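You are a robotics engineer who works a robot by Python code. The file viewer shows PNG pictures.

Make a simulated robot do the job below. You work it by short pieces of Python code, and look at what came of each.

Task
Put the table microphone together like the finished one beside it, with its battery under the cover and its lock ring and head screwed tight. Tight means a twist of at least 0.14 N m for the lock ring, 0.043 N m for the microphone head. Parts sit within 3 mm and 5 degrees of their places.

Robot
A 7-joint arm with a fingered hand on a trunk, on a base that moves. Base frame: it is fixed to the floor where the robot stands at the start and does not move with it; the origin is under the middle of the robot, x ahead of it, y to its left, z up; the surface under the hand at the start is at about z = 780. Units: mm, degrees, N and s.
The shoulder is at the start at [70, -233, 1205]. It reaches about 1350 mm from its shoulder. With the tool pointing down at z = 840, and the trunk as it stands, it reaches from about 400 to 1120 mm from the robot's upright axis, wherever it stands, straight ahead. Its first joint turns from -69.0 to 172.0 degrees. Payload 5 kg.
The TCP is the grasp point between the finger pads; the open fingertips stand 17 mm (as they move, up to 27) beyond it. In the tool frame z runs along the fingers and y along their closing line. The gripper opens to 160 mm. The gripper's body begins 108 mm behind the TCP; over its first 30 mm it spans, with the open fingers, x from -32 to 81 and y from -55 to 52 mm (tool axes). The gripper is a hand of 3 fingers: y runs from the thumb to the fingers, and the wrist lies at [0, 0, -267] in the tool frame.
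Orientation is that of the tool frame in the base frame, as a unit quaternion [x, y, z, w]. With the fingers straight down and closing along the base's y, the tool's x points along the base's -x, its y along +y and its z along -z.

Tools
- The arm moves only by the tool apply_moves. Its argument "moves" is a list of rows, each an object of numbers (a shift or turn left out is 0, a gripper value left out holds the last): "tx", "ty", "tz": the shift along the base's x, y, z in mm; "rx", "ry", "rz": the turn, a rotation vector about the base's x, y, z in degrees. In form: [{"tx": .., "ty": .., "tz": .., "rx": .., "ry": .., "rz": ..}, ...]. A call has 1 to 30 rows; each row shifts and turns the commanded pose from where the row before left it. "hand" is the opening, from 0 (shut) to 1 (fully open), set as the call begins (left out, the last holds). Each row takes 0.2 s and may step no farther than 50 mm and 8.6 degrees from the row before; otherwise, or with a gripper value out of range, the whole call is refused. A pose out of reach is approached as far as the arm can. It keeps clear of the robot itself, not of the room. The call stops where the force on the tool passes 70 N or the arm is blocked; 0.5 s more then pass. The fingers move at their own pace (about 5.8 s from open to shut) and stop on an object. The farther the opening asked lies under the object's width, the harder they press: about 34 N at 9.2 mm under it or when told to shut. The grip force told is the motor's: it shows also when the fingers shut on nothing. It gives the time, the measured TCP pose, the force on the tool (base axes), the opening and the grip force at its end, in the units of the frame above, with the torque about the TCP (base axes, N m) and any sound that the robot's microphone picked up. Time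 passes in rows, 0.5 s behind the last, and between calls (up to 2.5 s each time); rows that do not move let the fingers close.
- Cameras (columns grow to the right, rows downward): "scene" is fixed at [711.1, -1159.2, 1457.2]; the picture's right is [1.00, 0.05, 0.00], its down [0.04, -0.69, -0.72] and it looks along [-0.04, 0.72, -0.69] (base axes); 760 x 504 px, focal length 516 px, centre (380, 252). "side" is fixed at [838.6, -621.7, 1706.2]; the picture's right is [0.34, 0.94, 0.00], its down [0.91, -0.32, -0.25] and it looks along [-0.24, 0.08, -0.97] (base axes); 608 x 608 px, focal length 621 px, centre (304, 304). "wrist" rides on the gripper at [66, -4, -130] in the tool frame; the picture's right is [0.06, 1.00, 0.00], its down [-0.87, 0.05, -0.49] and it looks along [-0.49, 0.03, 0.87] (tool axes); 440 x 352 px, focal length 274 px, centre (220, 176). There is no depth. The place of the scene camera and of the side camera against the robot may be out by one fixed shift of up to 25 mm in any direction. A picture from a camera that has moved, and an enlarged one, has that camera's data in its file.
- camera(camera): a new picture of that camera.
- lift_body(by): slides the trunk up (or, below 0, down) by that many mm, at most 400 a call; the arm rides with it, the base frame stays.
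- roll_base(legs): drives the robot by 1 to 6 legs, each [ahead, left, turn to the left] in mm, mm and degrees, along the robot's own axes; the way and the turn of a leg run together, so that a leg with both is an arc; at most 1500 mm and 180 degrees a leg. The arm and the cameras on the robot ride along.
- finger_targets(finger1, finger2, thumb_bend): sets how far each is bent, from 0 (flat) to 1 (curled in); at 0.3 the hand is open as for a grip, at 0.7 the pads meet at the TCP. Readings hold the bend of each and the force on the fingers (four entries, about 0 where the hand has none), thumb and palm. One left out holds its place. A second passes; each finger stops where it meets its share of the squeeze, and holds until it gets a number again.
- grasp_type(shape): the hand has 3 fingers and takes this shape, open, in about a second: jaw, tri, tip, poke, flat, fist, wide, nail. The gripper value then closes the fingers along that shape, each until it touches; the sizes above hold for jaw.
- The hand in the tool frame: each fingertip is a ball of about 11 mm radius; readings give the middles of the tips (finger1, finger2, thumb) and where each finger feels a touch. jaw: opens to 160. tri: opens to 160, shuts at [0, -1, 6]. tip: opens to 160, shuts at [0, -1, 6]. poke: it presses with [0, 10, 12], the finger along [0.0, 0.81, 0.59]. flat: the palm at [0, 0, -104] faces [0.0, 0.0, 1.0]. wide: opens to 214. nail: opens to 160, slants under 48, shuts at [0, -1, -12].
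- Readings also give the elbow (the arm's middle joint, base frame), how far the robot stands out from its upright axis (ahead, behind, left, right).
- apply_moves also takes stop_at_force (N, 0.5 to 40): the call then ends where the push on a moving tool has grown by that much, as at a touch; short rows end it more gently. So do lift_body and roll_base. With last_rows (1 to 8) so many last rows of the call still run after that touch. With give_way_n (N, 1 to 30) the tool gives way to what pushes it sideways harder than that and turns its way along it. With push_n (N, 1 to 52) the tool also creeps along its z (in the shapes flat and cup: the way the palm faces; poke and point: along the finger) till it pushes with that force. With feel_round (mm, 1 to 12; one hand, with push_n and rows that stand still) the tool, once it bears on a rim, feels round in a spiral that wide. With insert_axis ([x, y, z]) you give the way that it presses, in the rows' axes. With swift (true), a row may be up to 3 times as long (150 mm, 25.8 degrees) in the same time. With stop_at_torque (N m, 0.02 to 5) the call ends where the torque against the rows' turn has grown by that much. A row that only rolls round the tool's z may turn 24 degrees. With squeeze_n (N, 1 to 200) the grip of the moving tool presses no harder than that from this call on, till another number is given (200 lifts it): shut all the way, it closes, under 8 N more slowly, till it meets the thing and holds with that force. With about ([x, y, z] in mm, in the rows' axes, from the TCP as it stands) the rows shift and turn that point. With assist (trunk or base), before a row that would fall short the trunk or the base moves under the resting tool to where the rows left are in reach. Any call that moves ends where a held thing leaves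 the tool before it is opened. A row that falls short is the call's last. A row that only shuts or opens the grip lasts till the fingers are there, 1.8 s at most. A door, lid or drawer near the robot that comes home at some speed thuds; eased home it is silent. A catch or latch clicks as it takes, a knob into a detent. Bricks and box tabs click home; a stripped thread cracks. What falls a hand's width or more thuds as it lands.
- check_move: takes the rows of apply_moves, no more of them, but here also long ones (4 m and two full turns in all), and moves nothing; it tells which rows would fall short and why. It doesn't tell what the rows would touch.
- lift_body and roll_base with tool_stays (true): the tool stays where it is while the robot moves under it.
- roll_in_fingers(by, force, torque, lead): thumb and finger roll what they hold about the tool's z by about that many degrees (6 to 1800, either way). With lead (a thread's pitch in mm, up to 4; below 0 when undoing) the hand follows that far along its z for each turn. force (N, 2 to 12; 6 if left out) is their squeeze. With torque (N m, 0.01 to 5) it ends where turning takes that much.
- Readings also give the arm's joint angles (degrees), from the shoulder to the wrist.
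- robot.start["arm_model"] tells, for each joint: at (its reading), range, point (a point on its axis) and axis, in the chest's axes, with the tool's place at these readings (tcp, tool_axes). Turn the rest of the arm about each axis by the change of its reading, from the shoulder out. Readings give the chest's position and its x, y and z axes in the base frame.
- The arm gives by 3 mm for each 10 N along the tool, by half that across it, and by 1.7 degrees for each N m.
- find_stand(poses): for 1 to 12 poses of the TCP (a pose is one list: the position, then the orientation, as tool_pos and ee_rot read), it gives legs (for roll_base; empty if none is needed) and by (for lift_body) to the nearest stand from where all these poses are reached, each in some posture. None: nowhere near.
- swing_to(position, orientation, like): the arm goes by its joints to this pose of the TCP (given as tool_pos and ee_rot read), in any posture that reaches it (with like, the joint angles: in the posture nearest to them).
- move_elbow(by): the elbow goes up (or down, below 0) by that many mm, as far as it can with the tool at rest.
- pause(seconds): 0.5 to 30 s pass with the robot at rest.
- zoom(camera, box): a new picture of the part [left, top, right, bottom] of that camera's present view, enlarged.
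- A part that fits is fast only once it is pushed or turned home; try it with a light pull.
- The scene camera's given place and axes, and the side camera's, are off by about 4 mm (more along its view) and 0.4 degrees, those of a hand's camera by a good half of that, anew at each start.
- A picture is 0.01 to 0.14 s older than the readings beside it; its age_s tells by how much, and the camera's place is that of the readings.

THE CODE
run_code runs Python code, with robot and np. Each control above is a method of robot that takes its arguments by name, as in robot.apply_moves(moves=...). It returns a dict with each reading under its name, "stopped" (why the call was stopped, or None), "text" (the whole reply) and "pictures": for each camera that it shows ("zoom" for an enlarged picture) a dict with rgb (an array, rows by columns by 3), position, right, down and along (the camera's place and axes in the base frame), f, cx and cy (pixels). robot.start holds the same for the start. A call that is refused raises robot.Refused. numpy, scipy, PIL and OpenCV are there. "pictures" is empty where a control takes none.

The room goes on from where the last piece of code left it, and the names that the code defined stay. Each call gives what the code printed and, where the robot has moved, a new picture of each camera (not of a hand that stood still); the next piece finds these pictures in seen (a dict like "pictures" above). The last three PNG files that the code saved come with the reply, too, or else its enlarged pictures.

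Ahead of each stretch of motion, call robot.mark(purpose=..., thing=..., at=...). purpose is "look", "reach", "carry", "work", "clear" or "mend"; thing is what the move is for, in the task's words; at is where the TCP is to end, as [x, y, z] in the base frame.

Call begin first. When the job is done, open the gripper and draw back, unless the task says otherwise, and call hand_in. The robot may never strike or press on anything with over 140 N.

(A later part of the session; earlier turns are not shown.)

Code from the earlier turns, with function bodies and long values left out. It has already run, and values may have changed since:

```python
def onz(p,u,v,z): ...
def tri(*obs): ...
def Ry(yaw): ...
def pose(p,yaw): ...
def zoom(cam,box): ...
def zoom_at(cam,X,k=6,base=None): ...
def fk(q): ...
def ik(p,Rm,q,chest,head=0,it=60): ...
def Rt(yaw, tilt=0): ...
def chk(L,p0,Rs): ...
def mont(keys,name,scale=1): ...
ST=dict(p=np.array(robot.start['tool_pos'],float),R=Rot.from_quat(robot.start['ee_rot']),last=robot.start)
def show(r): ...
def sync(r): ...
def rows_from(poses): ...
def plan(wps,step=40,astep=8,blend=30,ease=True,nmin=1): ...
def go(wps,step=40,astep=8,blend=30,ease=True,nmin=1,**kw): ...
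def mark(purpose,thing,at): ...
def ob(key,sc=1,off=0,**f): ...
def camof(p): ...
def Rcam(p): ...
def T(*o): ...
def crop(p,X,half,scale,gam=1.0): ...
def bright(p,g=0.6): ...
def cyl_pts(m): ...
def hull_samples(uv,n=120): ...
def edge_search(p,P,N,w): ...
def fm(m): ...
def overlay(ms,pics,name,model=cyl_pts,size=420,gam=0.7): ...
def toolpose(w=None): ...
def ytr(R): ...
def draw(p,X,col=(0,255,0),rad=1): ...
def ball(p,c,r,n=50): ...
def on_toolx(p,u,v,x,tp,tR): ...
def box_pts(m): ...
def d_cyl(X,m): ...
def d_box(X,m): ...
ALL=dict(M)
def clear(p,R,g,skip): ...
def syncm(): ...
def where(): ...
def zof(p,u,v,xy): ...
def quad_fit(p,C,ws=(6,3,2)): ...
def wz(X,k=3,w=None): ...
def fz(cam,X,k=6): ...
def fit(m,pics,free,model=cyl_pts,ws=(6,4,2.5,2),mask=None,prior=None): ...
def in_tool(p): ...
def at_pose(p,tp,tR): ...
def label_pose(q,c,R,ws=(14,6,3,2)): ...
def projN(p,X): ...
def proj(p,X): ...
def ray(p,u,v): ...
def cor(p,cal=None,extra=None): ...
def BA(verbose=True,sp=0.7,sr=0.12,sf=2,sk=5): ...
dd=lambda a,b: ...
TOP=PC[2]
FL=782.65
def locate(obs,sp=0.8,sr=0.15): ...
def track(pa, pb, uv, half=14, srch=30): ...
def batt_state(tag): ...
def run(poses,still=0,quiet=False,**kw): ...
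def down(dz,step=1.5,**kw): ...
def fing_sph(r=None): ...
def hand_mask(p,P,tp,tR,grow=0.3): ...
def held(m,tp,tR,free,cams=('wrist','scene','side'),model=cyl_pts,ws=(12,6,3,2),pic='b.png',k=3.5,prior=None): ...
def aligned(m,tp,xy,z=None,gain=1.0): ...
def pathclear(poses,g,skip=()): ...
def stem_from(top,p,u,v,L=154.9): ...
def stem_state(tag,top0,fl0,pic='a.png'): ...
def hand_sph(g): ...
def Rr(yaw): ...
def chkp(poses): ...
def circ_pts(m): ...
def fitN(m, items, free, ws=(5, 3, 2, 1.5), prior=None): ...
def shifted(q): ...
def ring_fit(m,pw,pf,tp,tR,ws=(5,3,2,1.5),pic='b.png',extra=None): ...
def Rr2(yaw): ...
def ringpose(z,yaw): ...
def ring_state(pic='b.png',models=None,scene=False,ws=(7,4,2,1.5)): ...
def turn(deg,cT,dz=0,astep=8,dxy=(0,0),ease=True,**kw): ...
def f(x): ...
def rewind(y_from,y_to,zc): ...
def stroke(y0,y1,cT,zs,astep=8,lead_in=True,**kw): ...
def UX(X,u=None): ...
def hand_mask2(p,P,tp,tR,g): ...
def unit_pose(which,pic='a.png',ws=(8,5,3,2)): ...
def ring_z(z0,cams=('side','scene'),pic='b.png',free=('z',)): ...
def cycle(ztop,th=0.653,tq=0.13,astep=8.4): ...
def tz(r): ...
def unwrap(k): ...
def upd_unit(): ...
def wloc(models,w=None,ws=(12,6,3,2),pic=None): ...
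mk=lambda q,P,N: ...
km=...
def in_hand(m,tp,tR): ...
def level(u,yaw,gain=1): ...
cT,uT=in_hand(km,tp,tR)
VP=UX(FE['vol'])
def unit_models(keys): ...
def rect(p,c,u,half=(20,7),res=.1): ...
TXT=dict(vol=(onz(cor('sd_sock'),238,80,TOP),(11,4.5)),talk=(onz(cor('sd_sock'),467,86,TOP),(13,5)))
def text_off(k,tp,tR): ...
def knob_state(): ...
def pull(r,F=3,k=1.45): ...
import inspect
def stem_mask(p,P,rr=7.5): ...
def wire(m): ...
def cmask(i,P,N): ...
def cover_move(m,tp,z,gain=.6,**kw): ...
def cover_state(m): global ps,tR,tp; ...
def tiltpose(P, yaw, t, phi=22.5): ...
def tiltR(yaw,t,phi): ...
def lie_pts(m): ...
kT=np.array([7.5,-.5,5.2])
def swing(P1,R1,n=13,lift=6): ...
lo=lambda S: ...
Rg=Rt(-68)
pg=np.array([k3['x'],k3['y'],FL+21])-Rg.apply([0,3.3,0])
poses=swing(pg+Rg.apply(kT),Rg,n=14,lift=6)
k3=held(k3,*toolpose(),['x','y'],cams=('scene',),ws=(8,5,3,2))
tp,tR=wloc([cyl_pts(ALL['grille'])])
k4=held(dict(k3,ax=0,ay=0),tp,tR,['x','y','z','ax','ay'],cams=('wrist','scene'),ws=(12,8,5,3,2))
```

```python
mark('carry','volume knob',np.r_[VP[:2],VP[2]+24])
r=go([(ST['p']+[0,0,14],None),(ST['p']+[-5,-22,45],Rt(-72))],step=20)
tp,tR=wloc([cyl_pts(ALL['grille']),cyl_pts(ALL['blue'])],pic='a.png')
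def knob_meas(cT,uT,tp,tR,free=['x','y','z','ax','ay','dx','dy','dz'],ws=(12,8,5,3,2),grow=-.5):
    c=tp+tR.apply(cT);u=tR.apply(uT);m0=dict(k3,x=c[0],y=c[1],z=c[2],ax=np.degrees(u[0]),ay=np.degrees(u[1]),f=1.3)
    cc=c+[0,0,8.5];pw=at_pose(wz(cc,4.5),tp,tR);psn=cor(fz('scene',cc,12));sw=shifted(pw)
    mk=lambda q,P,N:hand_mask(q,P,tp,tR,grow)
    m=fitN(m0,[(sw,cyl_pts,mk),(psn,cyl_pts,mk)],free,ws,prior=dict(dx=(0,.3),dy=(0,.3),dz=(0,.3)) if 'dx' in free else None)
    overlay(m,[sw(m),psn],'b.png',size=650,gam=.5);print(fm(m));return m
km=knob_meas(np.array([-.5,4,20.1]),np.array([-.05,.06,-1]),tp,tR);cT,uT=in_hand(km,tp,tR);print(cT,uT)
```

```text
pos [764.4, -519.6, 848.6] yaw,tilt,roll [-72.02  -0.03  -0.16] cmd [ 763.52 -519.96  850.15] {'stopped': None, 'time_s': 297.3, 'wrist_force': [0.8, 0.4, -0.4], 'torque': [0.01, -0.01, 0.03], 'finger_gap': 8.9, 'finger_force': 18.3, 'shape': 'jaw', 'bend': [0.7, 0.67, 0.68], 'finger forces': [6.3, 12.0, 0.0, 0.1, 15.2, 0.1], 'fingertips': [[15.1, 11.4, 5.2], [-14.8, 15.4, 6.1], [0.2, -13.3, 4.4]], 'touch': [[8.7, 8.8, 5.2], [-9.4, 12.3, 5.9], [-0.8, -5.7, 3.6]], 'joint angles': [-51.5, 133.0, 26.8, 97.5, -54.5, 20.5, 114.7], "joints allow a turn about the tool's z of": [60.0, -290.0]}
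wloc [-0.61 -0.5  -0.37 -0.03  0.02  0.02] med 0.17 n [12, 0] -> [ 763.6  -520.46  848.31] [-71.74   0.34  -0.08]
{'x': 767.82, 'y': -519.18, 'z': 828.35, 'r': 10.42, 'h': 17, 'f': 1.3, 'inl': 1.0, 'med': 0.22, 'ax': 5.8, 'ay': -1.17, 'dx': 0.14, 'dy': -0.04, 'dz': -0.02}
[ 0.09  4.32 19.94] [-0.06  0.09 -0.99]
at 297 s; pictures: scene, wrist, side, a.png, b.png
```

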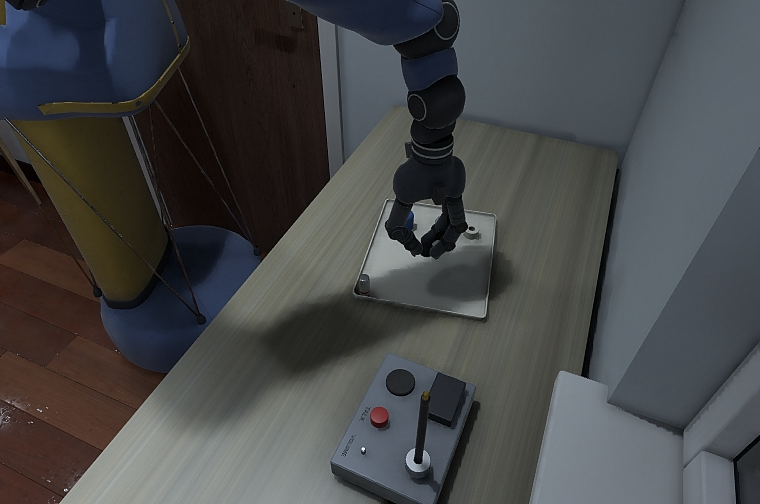

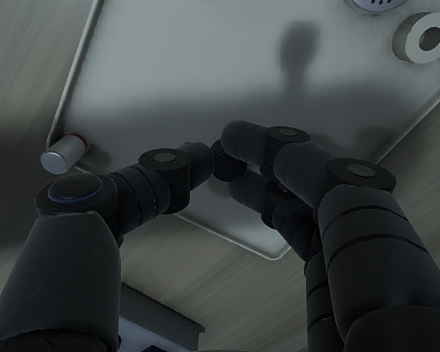

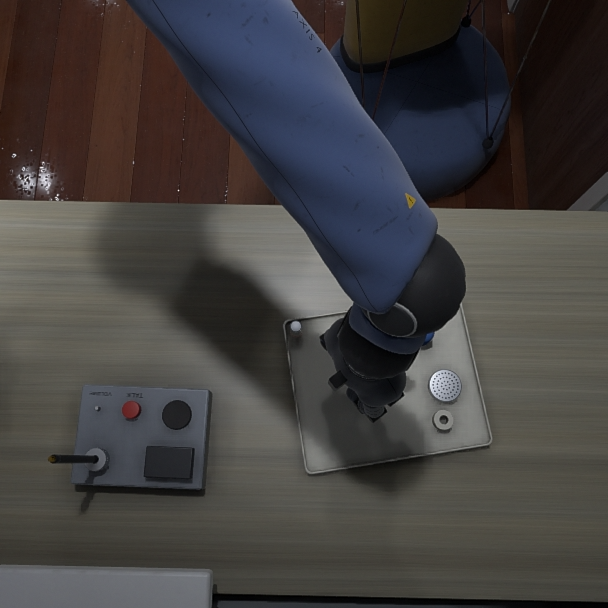

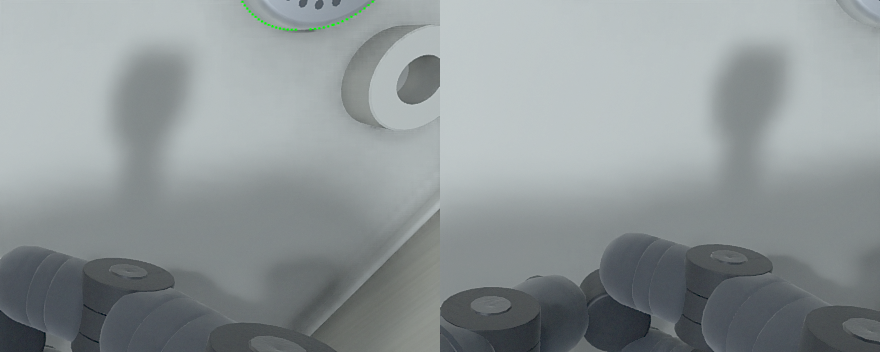

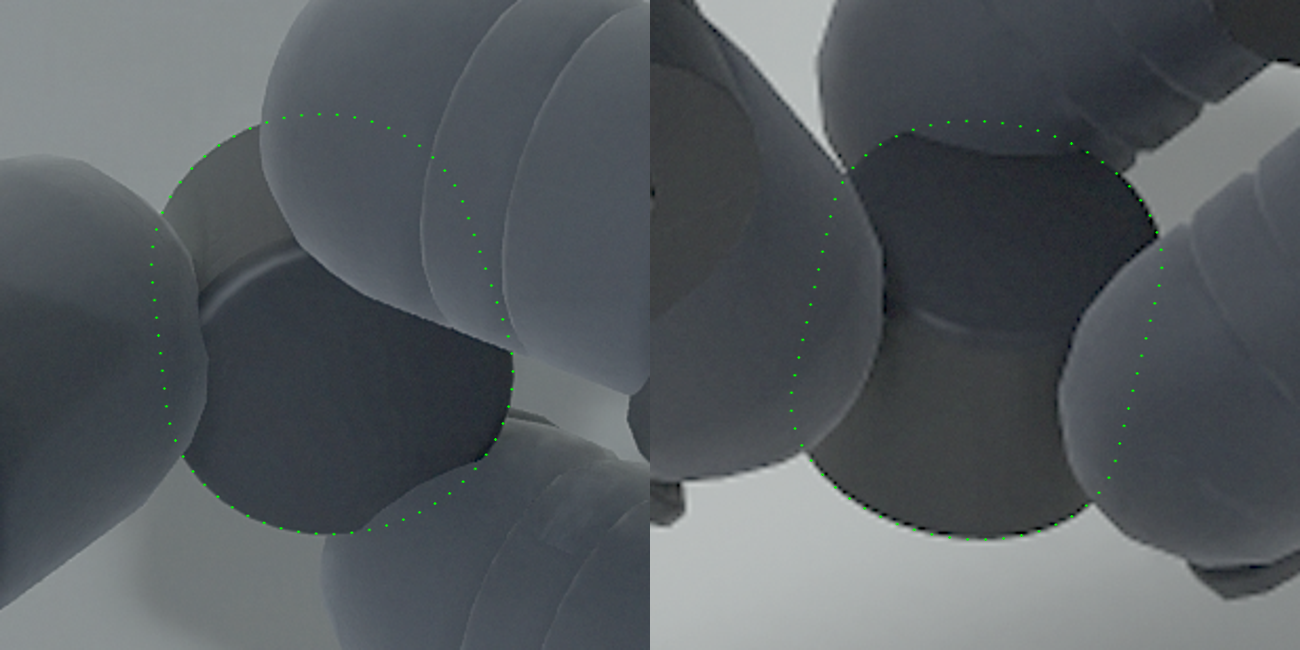

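```python
Rp=level(uT,-22,.8);pp=VP+[0,0,5]-Rp.apply(cT)
poses=plan([(np.array([715,-690,885.]),level(uT,-40,.4)),(pp+[-8,8,28],Rp),(pp,Rp)],step=36,astep=7,blend=22);print(len(poses),pathclear(poses,10),chkp(poses))
r=run(poses)
tp,tR,m1,offs=knob_state()
```

```text
13 [(53, 'tray'), (59, 'tray'), (59, 'rim3'), (66, 'rim3'), (60, 'unit'), (51, 'unit'), (49, 'u_spk'), (45, 'u_spk'), (35, 'u_red'), (35, 'u_red'), (34, 'u_red'), (20, 'u_vol'), (14, 'u_vol')] every row is in reach
pos [684.8, -876.4, 848.0] yaw,tilt,roll [-22.23   2.57   3.54] cmd [ 683.53 -875.42  850.87] {'stopped': None, 'time_s': 300.5, 'wrist_force': [0.5, -0.3, -0.5], 'torque': [0.03, 0.0, -0.01], 'finger_gap': 8.6, 'finger_force': 17.6, 'shape': 'jaw', 'bend': [0.69, 0.67, 0.68], 'finger forces': [16.1, 18.2, 0.0, 0.0, 15.3, 0.0], 'fingertips': [[15.4, 12.4, 6.7], [-14.8, 15.4, 6.1], [0.2, -13.3, 4.4]], 'touch': [[8.3, 9.4, 4.4], [-9.1, 12.3, 6.2], [-1.4, -4.0, 4.6]], 'joint angles': [-40.9, 121.9, 0.3, 75.6, -45.3, 34.4, 35.2], "joints allow a turn about the tool's z of": [150.0, -250.0]}
wloc [-0.8  -0.27 -0.39  0.13 -0.03  0.11] med 0.25 n [46, 41, 38] -> [ 684.33 -875.99  847.58] [-22.16   2.67   3.68]
[(array([0.48, 0.14]), 0.97), (array([0.35, 0.08]), 0.99)]
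predicted [ 0.78 -0.71  1.67] [1.06 1.06]
held {'x': 687.95, 'y': -871.63, 'z': np.float64(827.98), 'r': 10.42, 'h': 17, 'f': 1.3, 'inl': 0.2, 'med': 0.12, 'ax': -0.93, 'ay': np.float64(1.06), 'dx': 0.14, 'dy': -0.04, 'dz': -0.02}
fit [ 1.53 -1.21  1.67]
at 301 s; pictures: scene, wrist, side, a.png, b.png
```

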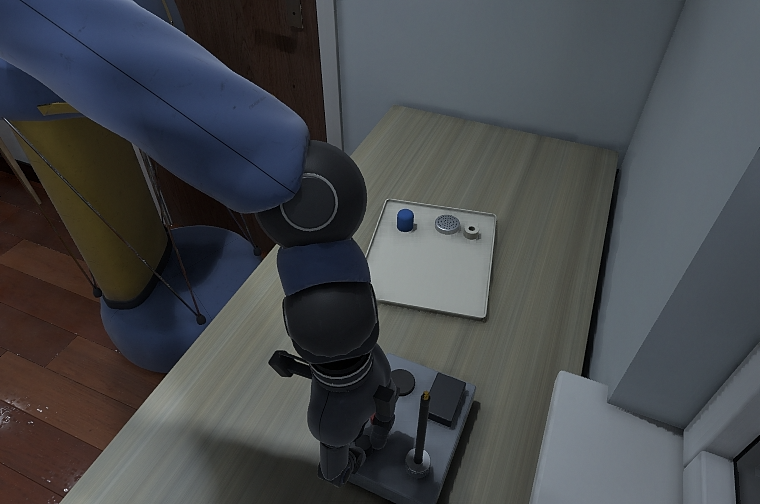

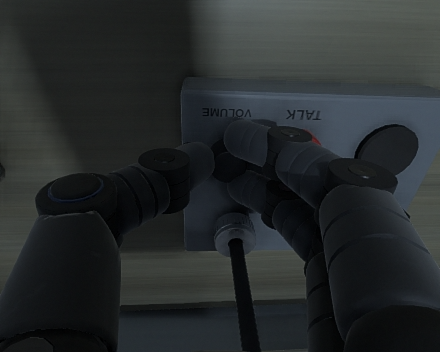

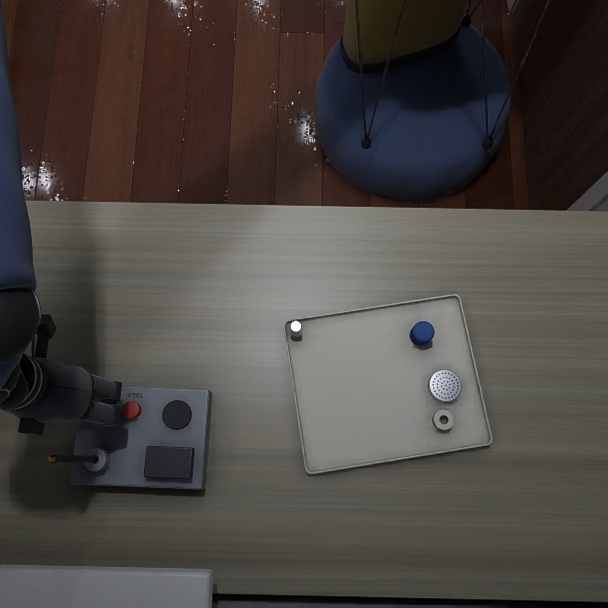

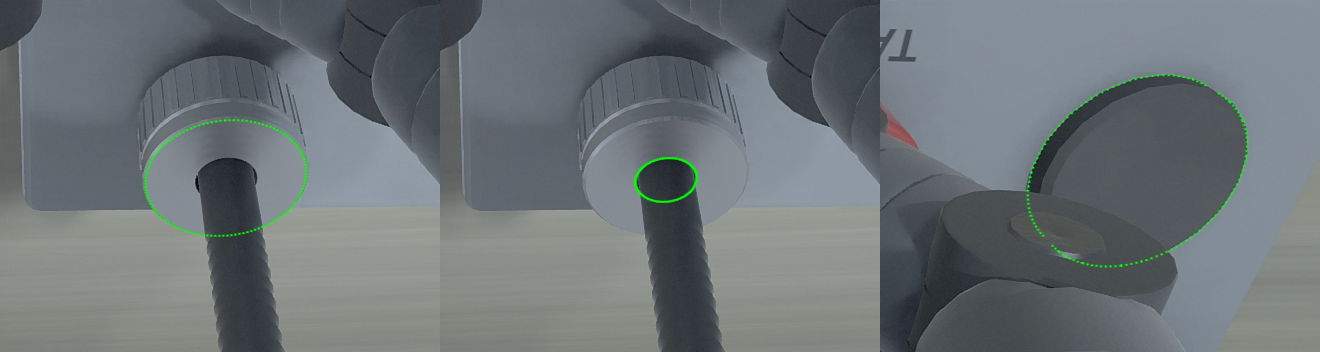

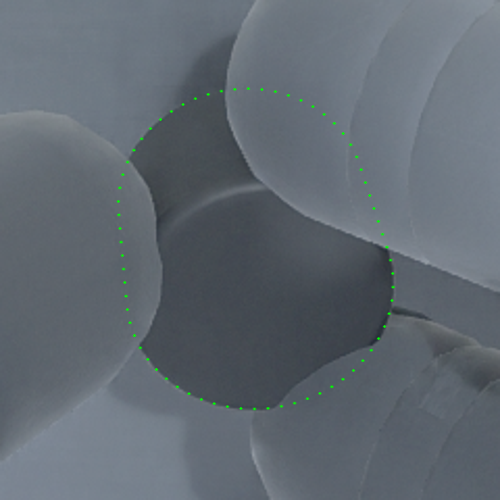

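```python
def knob_w(m0,tp,tR,free=['x','y','ax','ay']):
    pw=at_pose(wz(np.array([m0['x'],m0['y'],m0['z']+8.5]),5),tp,tR);mk=lambda q,P,N:hand_mask(q,P,tp,tR,-.5)
    m=fitN(m0,[(pw,cyl_pts,mk)],free,(6,4,3,2));overlay(m,[pw],'b.png',size=650,gam=.5);print(np.array([m['x'],m['y'],m['z']])-VP,m['ax'],m['ay'],m['med']);return m
for _ in range(2): knob_w(m1,tp,tR,['x','y','z','ax','ay'])
for _ in range(3): m2=knob_w(m1,tp,tR)
mont([bright(cor(fz('scene',VP,10)),.55),bright(cor(fz('side',VP,10)),.55)],'a.png')
```

```text
[ 1.63 -1.4   1.49] -0.7218413899804906 1.8859562517074044 0.10519761879548639
[ 1.72 -1.36  1.07] 0.39774316572782753 1.4781469233441005 0.10871494236606338
[ 1.51 -1.25  1.67] -0.844603640843625 1.234160855647041 0.11096561768761148
[ 1.45 -1.2   1.67] -0.40189735760434053 1.049808546996816 0.16704300729119836
[ 1.45 -1.17  1.67] -0.3401238279878578 0.9401168620699398 0.14652116833184436
at 301 s; pictures: b.png, a.png
```

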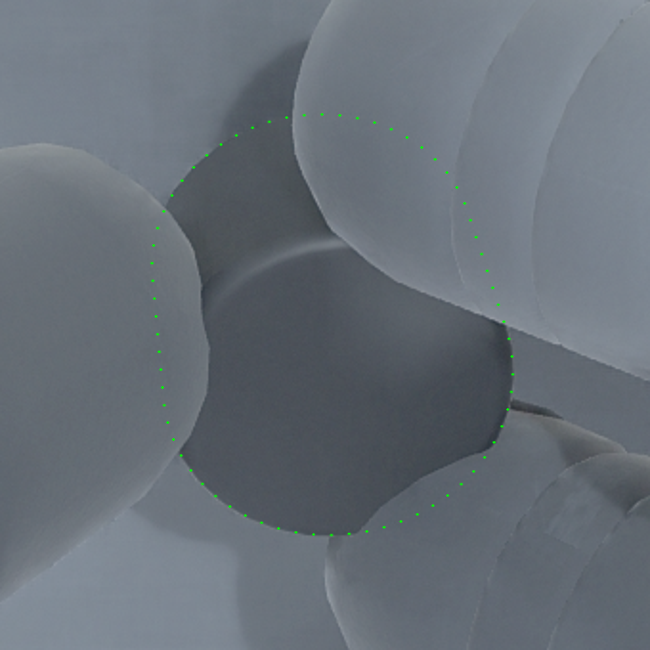

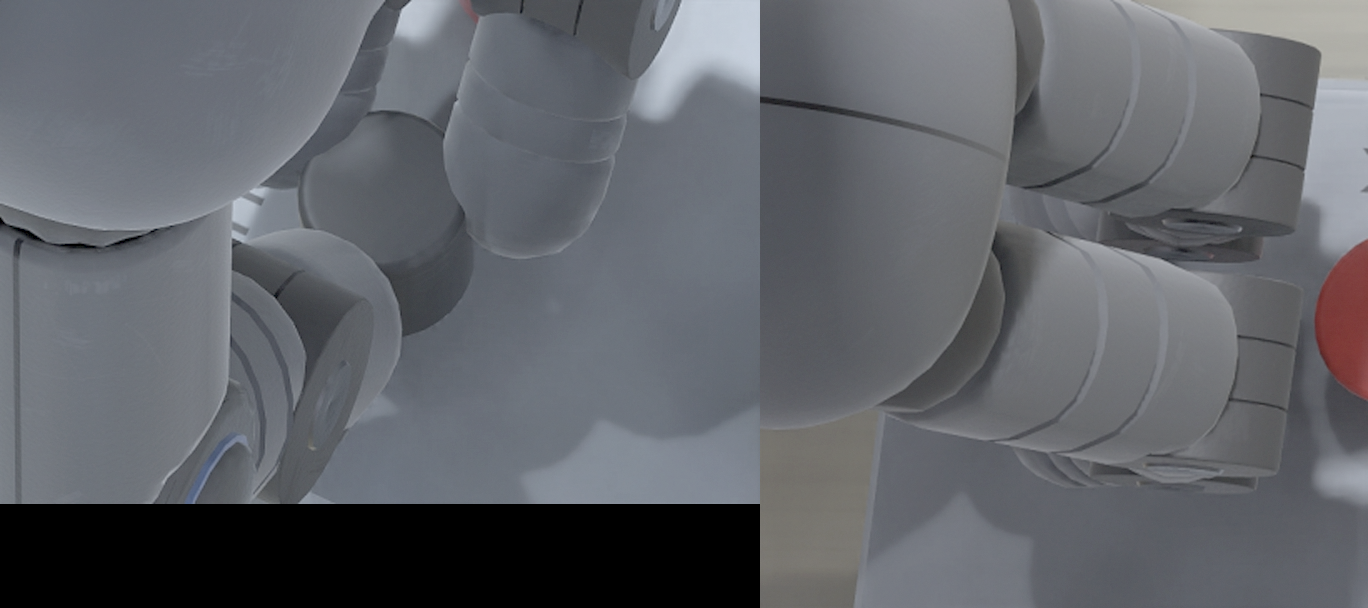

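```python
c2,u2=in_hand(dict(m2,dx=0,dy=0,dz=0),tp,tR)
for _ in range(2):
    m3=knob_meas(c2,u2,tp,tR,ws=(10,6,4,3,2));print(np.array([m3['x'],m3['y'],m3['z']])-VP)
```

```text
{'x': 687.92, 'y': -871.76, 'z': 828.33, 'r': 10.42, 'h': 17, 'f': 1.3, 'inl': 1.0, 'med': 0.16, 'ax': -1.97, 'ay': 1.88, 'dx': 0.01, 'dy': 0.03, 'dz': 0.01}
[ 1.5  -1.34  2.02]
{'x': 687.93, 'y': -871.74, 'z': 828.32, 'r': 10.42, 'h': 17, 'f': 1.3, 'inl': 1.0, 'med': 0.16, 'ax': -1.89, 'ay': 1.79, 'dx': 0.01, 'dy': 0.03, 'dz': 0.02}
[ 1.51 -1.32  2.01]
at 301 s; pictures: b.png
```

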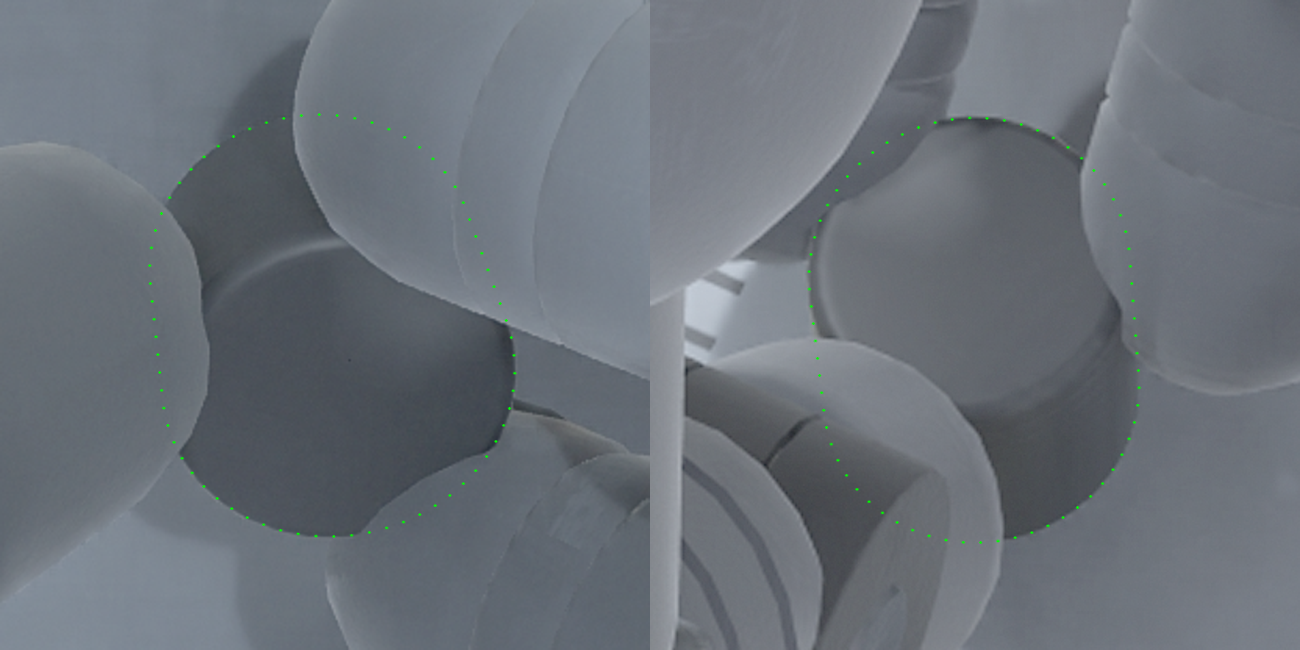

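```python
cT,uT=in_hand(m3,tp,tR)
p,R=aligned(m3,tp,VP[:2]+[.2,.05],VP[2]+1.2,gain=.45)
r=run([(ST['p']+p-tp,R)],still=1)
tp,tR=wloc(unit_models(['ringtop','ringhole','spk']))
m3=knob_meas(cT,uT,tp,tR,ws=(10,6,4,3,2));print(np.array([m3['x'],m3['y'],m3['z']])-VP,[text_off(k,tp,tR) for k in TXT])
```

```text
pos [683.6, -873.6, 848.0] yaw,tilt,roll [-21.87   1.6    4.4 ] cmd [ 682.51 -874.32  850.05] {'stopped': None, 'time_s': 301.3, 'wrist_force': [0.4, 0.2, -0.5], 'torque': [-0.03, 0.01, -0.01], 'finger_gap': 8.6, 'finger_force': 17.8, 'shape': 'jaw', 'bend': [0.7, 0.67, 0.68], 'finger forces': [15.9, 18.5, 0.0, 0.1, 15.4, 0.1], 'fingertips': [[15.4, 12.4, 6.7], [-14.8, 15.4, 6.1], [0.2, -13.3, 4.4]], 'touch': [[8.9, 9.7, 4.6], [-8.5, 12.2, 6.3], [-1.6, -5.2, 5.5]], 'joint angles': [-41.7, 122.1, 0.3, 74.7, -45.4, 36.2, 34.4], "joints allow a turn about the tool's z of": [150.0, -250.0]}
wloc [ 0.2  -1.75 -0.66 -0.   -0.03  0.13] med 0.26 n [44, 41, 36] -> [ 683.79 -875.12  847.3 ] [-21.67   1.75   4.43]
{'x': 687.12, 'y': -870.46, 'z': 828.21, 'r': 10.42, 'h': 17, 'f': 1.3, 'inl': 1.0, 'med': 0.23, 'ax': -1.42, 'ay': 0.59, 'dx': 0.07, 'dy': -0.0, 'dz': -0.01}
[ 0.71 -0.04  1.9 ] [(array([0.39, 0.18]), 0.96), (array([0.35, 0.08]), 0.99)]
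at 301 s; pictures: scene, wrist, side, b.png
```

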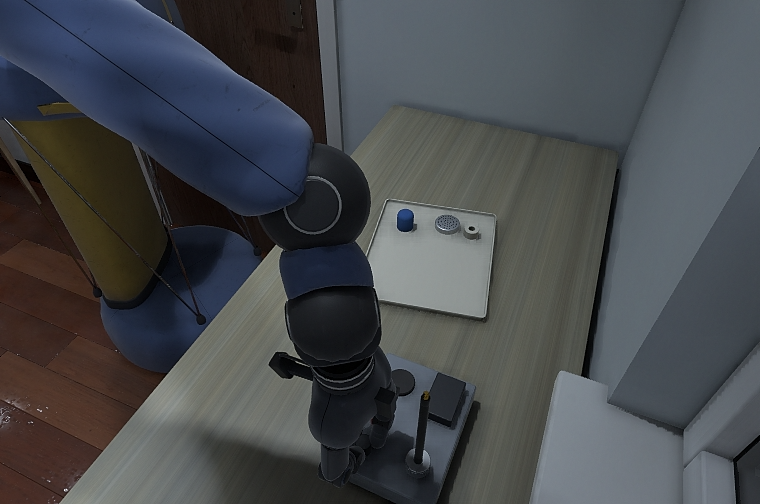

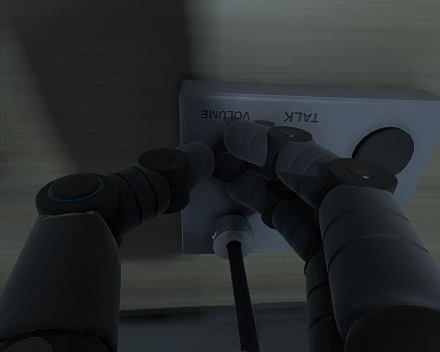

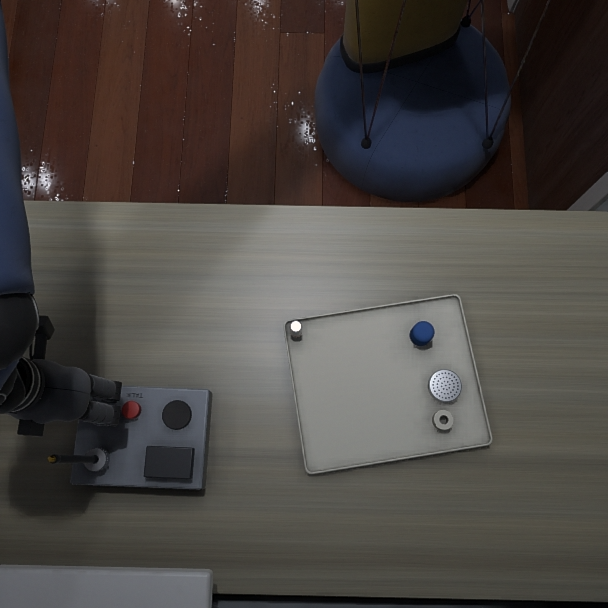

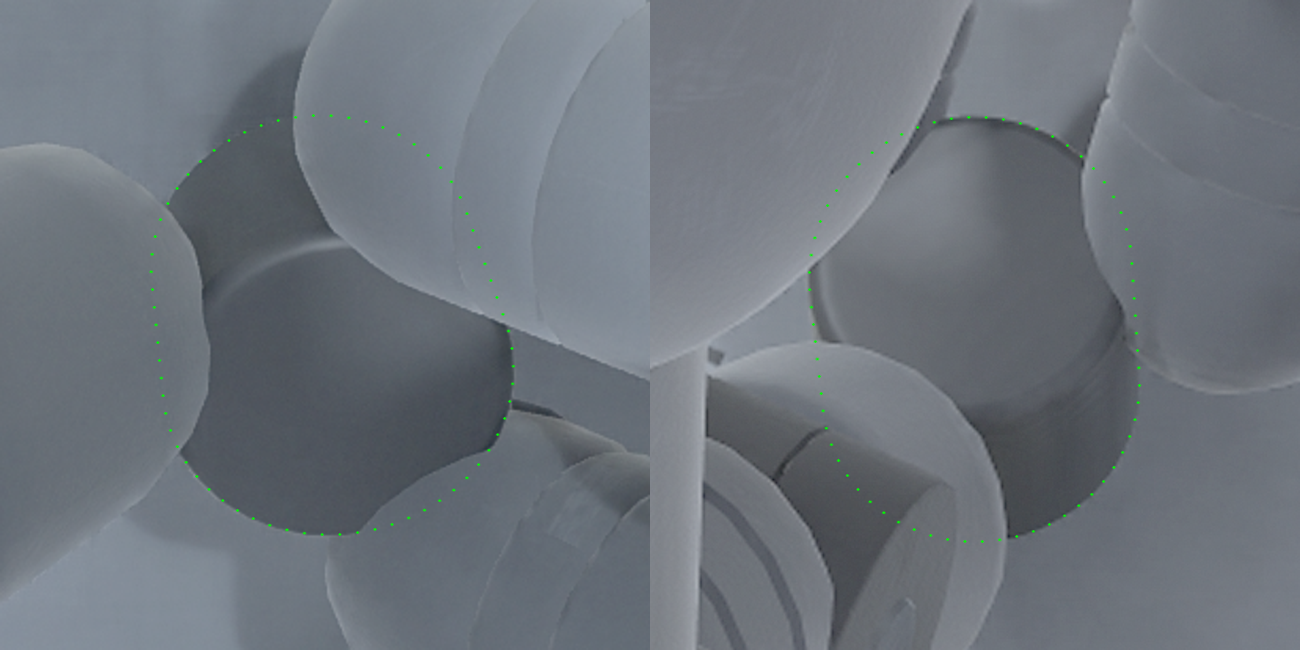

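```python
cT,uT=in_hand(m3,tp,tR)
p=ST['p']+[-.4,.05,0];R=ST['R']
mark('work','volume knob',tp-[0,0,11])
r=run([(p-[0,0,d],R) for d in np.arange(.8,25,1.5)],stop_at_force=18)
tp,tR=wloc(unit_models(['ringtop','ringhole','spk']))
m4=knob_meas(cT,uT,tp,tR,ws=(14,10,6,4,3,2));print(np.array([m4['x'],m4['y'],m4['z']])-np.r_[VP[:2],TOP])
```

```text
pos [684.1, -875.5, 837.0] yaw,tilt,roll [-21.75   1.5    4.37] cmd [ 682.11 -874.27  837.  ] {'stopped': "stopped in row 15: the force on the tool changed by as much as was asked; the commanded pose now lies on the row's line, as far along as the tool got", 'time_s': 304.9, 'wrist_force': [-1.8, 1.8, 4.0], 'torque': [0.06, 0.01, -0.04], 'finger_gap': 8.2, 'finger_force': 17.9, 'shape': 'jaw', 'bend': [0.7, 0.67, 0.68], 'finger forces': [19.2, 16.5, 0.0, 0.0, 15.5, 0.0], 'fingertips': [[15.4, 12.6, 5.1], [-14.9, 17.0, 6.1], [0.1, -13.5, 4.0]], 'touch': [[9.2, 9.2, 4.7], [-8.9, 12.3, 5.4], [-1.1, -4.5, 5.0]], 'joint angles': [-42.9, 121.9, 0.9, 74.4, -44.7, 36.0, 34.6], "joints allow a turn about the tool's z of": [150.0, -250.0], 'heard': 'snap', 'stopped in row 15': "the force on the tool changed by as much as was asked; the commanded pose now lies on the row's line, as far along as the tool got"}
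wloc [-0.94 -0.16 -0.93  0.08  0.01  0.13] med 0.25 n [48, 42, 35] -> [ 683.36 -875.89  836.68] [-21.68   1.68   4.47]
{'x': 686.14, 'y': -870.81, 'z': 817.51, 'r': 10.42, 'h': 17, 'f': 1.3, 'inl': 1.0, 'med': 0.23, 'ax': 1.62, 'ay': 0.29, 'dx': -0.29, 'dy': -0.04, 'dz': 0.01}
[-0.28 -0.39  0.95]
at 305 s; pictures: scene, wrist, side, b.png
```

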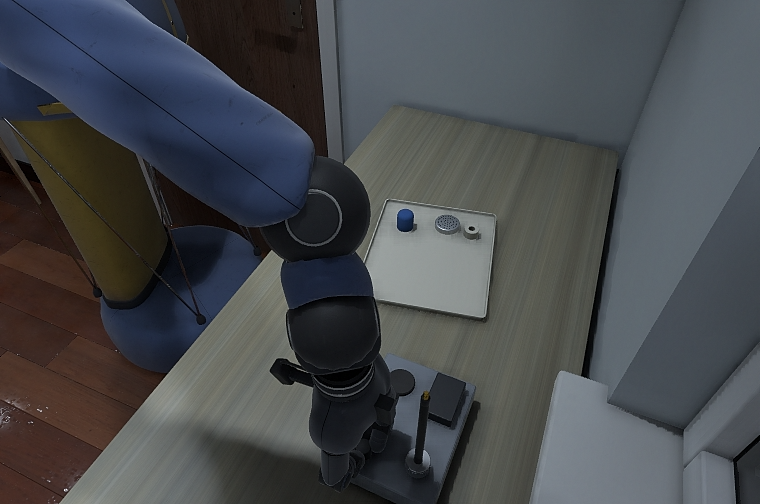

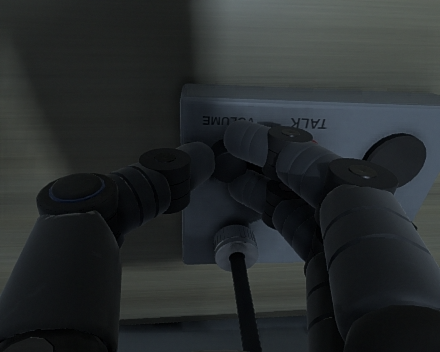

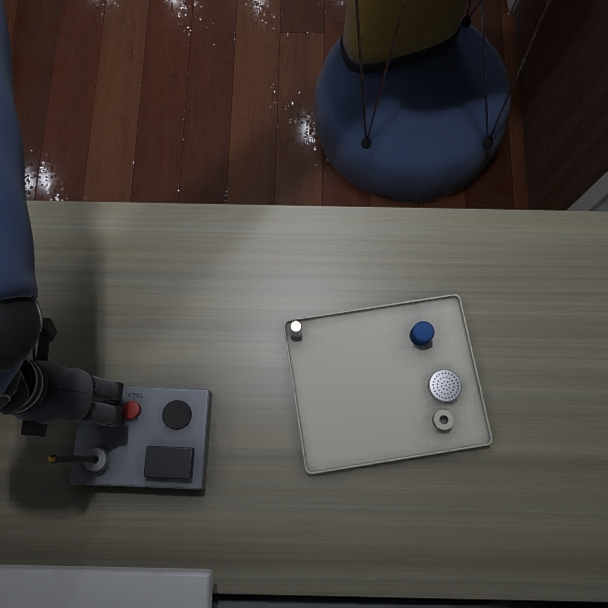

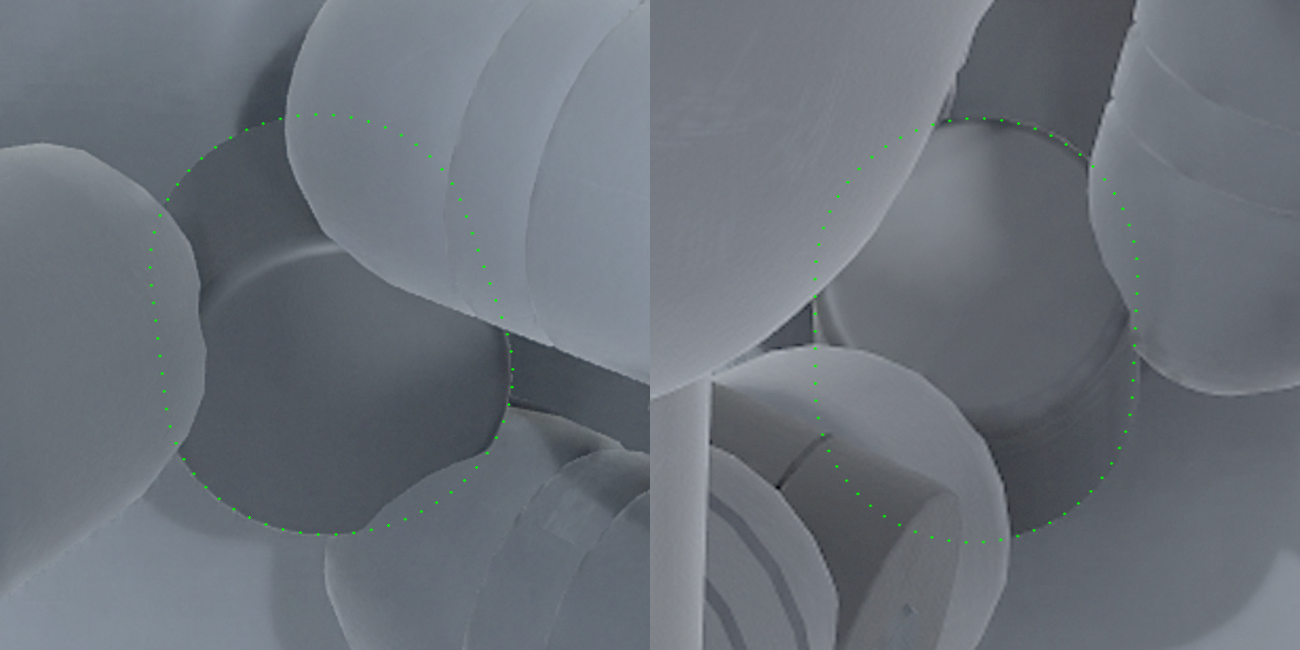

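```python
r=run([(ST['p']+[0,0,d],ST['R']) for d in(1.1,2.2,3.1)],still=3)
```

```text
pos [684.9, -874.8, 837.7] yaw,tilt,roll [-21.98   1.6    4.4 ] cmd [ 682.11 -874.27  840.1 ] {'stopped': None, 'time_s': 306.2, 'wrist_force': [0.2, 1.0, -1.9], 'mean force': [-0.11, 1.17, -1.03], 'torque': [0.03, 0.04, 0.01], 'finger_gap': 6.9, 'finger_force': 12.3, 'shape': 'jaw', 'bend': [0.69, 0.67, 0.69], 'finger forces': [14.7, 14.9, 0.0, 0.0, 11.2, 0.1], 'fingertips': [[15.1, 12.7, 5.6], [-14.9, 17.0, 6.1], [-0.5, -14.0, 3.9]], 'touch': [[9.6, 8.3, 6.3], [-9.3, 12.8, 6.2], [-1.1, -3.0, 4.9]], 'joint angles': [-42.6, 121.9, 0.7, 74.6, -44.9, 35.8, 34.6], "joints allow a turn about the tool's z of": [150.0, -250.0]}
at 306 s; pictures: scene, wrist, side
```

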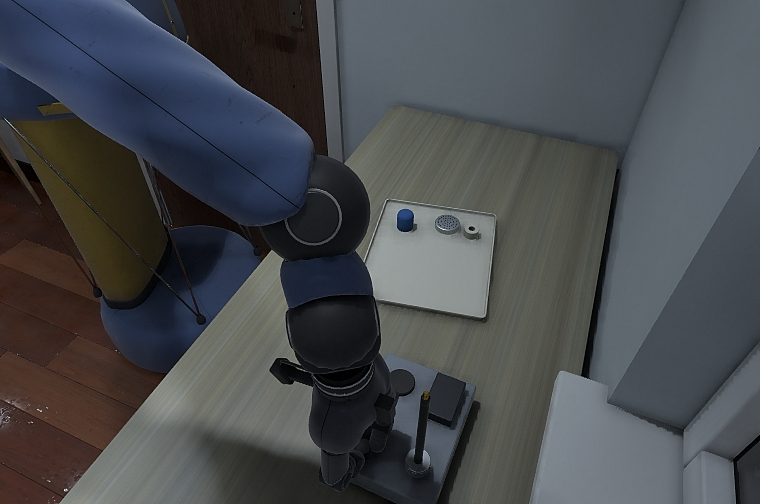

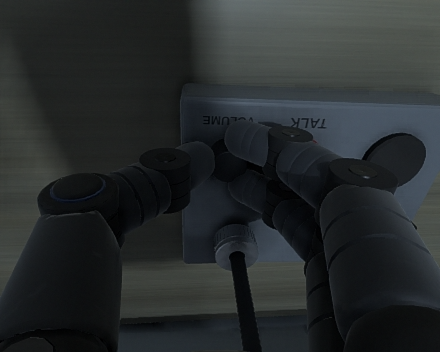

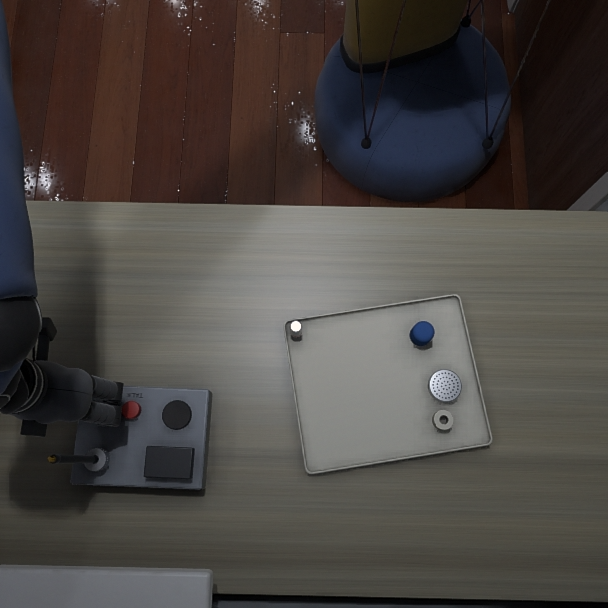

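```python
r=run([(ST['p']+[0,0,1.2],ST['R'])],still=3)
tp,tR=wloc(unit_models(['ringtop','ringhole','spk']))
m4=knob_meas(cT+[0,0,.7],uT,tp,tR,ws=(14,10,6,4,3,2));print(np.array([m4['x'],m4['y'],m4['z']])-np.r_[VP[:2],TOP])
```

```text
pos [684.9, -874.8, 837.8] yaw,tilt,roll [-21.98   1.6    4.4 ] cmd [ 682.11 -874.27  841.3 ] {'stopped': None, 'time_s': 307.1, 'wrist_force': [0.5, 1.0, -5.6], 'mean force': [0.0, 1.33, -4.66], 'torque': [0.0, 0.0, -0.04], 'finger_gap': 7.1, 'finger_force': 17.7, 'shape': 'jaw', 'bend': [0.69, 0.67, 0.69], 'finger forces': [16.7, 16.4, 0.0, 0.1, 13.7, 0.0], 'fingertips': [[15.2, 11.0, 6.2], [-14.9, 17.0, 6.1], [0.6, -13.3, 3.8]], 'touch': [[8.4, 8.1, 4.1], [-8.5, 12.0, 6.1], [-0.6, -3.8, 5.2]], 'joint angles': [-42.5, 121.9, 0.7, 74.7, -44.9, 35.8, 34.6], "joints allow a turn about the tool's z of": [150.0, -250.0]}
wloc [-1.29 -0.57 -0.38  0.06  0.    0.16] med 0.27 n [49, 42, 37] -> [ 683.18 -876.01  837.66] [-21.72   1.68   4.35]
{'x': 686.25, 'y': -870.15, 'z': 816.87, 'r': 10.42, 'h': 17, 'f': 1.3, 'inl': 1.0, 'med': 0.33, 'ax': 4.62, 'ay': -2.34, 'dx': -0.14, 'dy': 0.16, 'dz': 0.05}
[-0.17  0.27  0.3 ]
at 307 s; pictures: scene, wrist, side, b.png
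```

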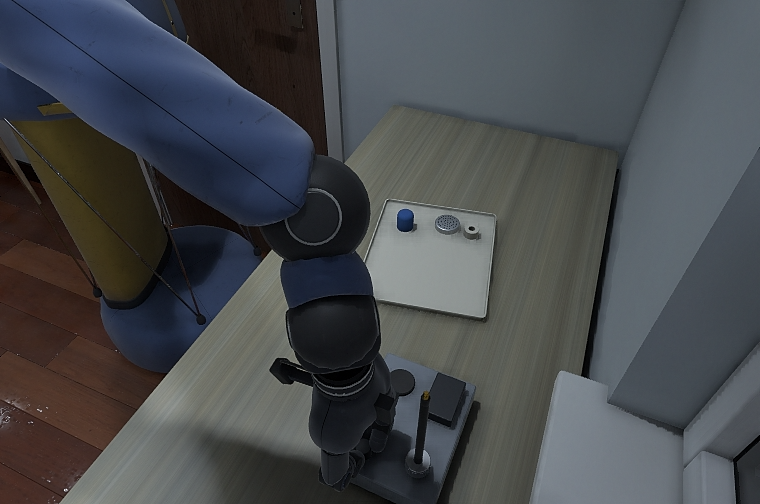

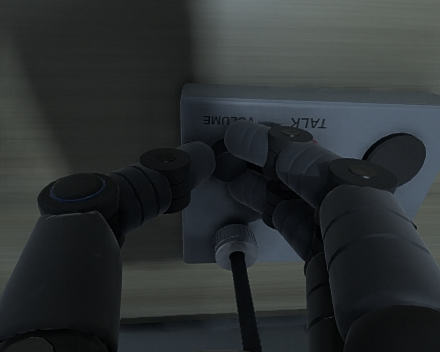

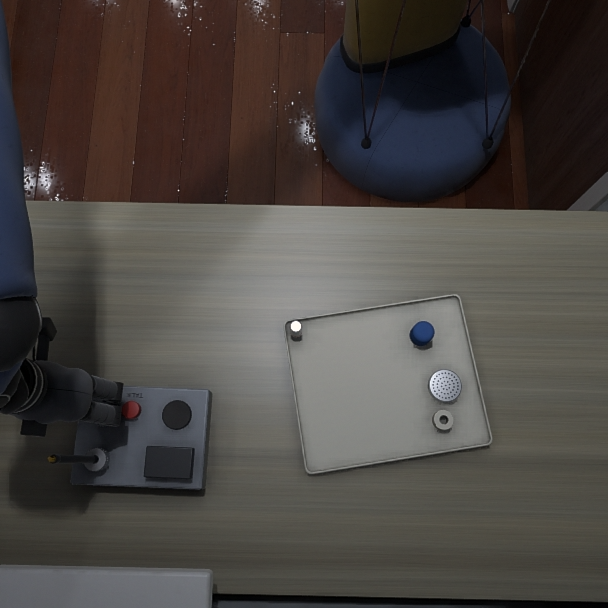

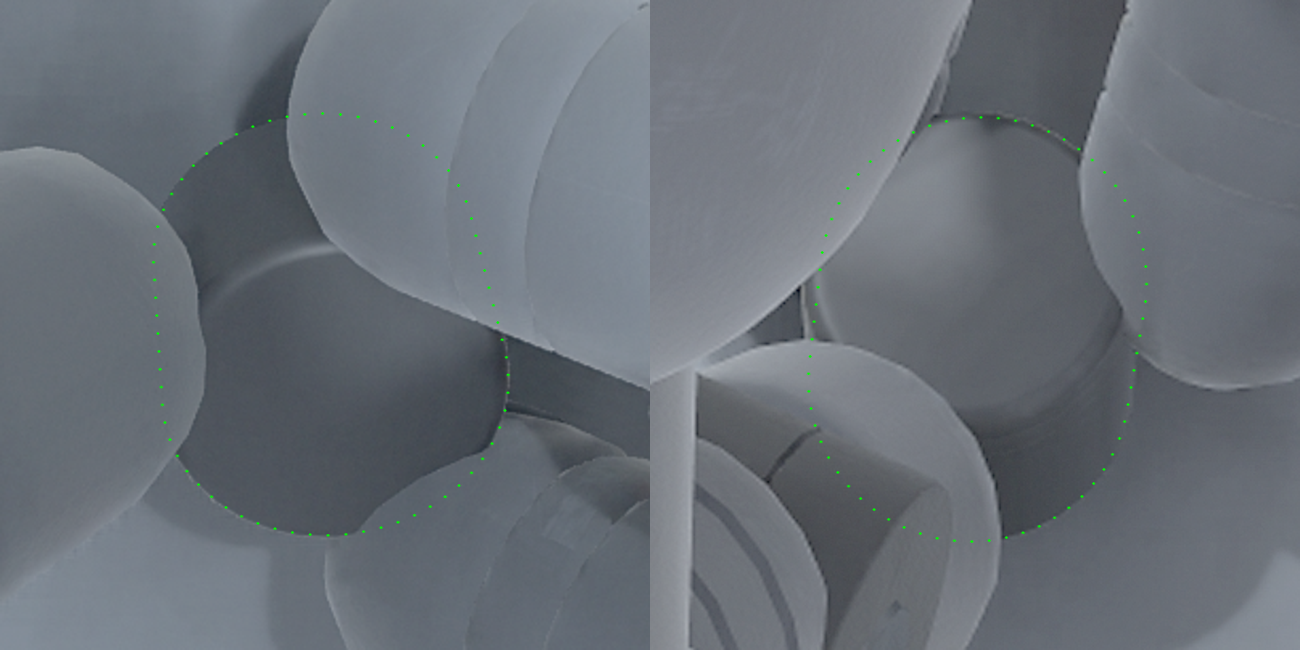

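```python
mark('clear','volume knob',tp+[1.3,3.2,0])
r=run([(ST['p']-[0,0,2.2],ST['R'])],quiet=True)
p=ST['p'].copy();R=ST['R'];d=Rt(-22).apply([-.8,3.3,0])
r=run([(p,R),(p,R),(p+d*.4,R),(p+d,R)],still=1,hand=22/160)
mont([bright(wz(VP,3),.55),bright(cor(fz('scene',VP,8)),.55)],'a.png')
```

```text
pos [685.0, -871.6, 837.9] yaw,tilt,roll [-21.87   1.6    4.4 ] cmd [ 684.08 -871.51  839.1 ] {'stopped': None, 'time_s': 309.5, 'wrist_force': [-0.5, -0.2, -0.3], 'torque': [-0.01, 0.01, 0.02], 'finger_gap': 21.6, 'finger_force': 0.1, 'shape': 'jaw', 'bend': [0.65, 0.64, 0.65], 'finger forces': [0.0, 0.0, 0.1, 0.1, 0.8, 0.1], 'fingertips': [[14.8, 21.5, 6.4], [-14.2, 22.4, 7.0], [1.1, -23.7, 5.0]], 'touch': [None, None, [6.8, -27.6, 19.2]], 'joint angles': [-42.7, 121.9, 1.0, 74.9, -44.9, 35.6, 34.8], "joints allow a turn about the tool's z of": [150.0, -250.0]}
at 310 s; pictures: scene, wrist, side, a.png
```

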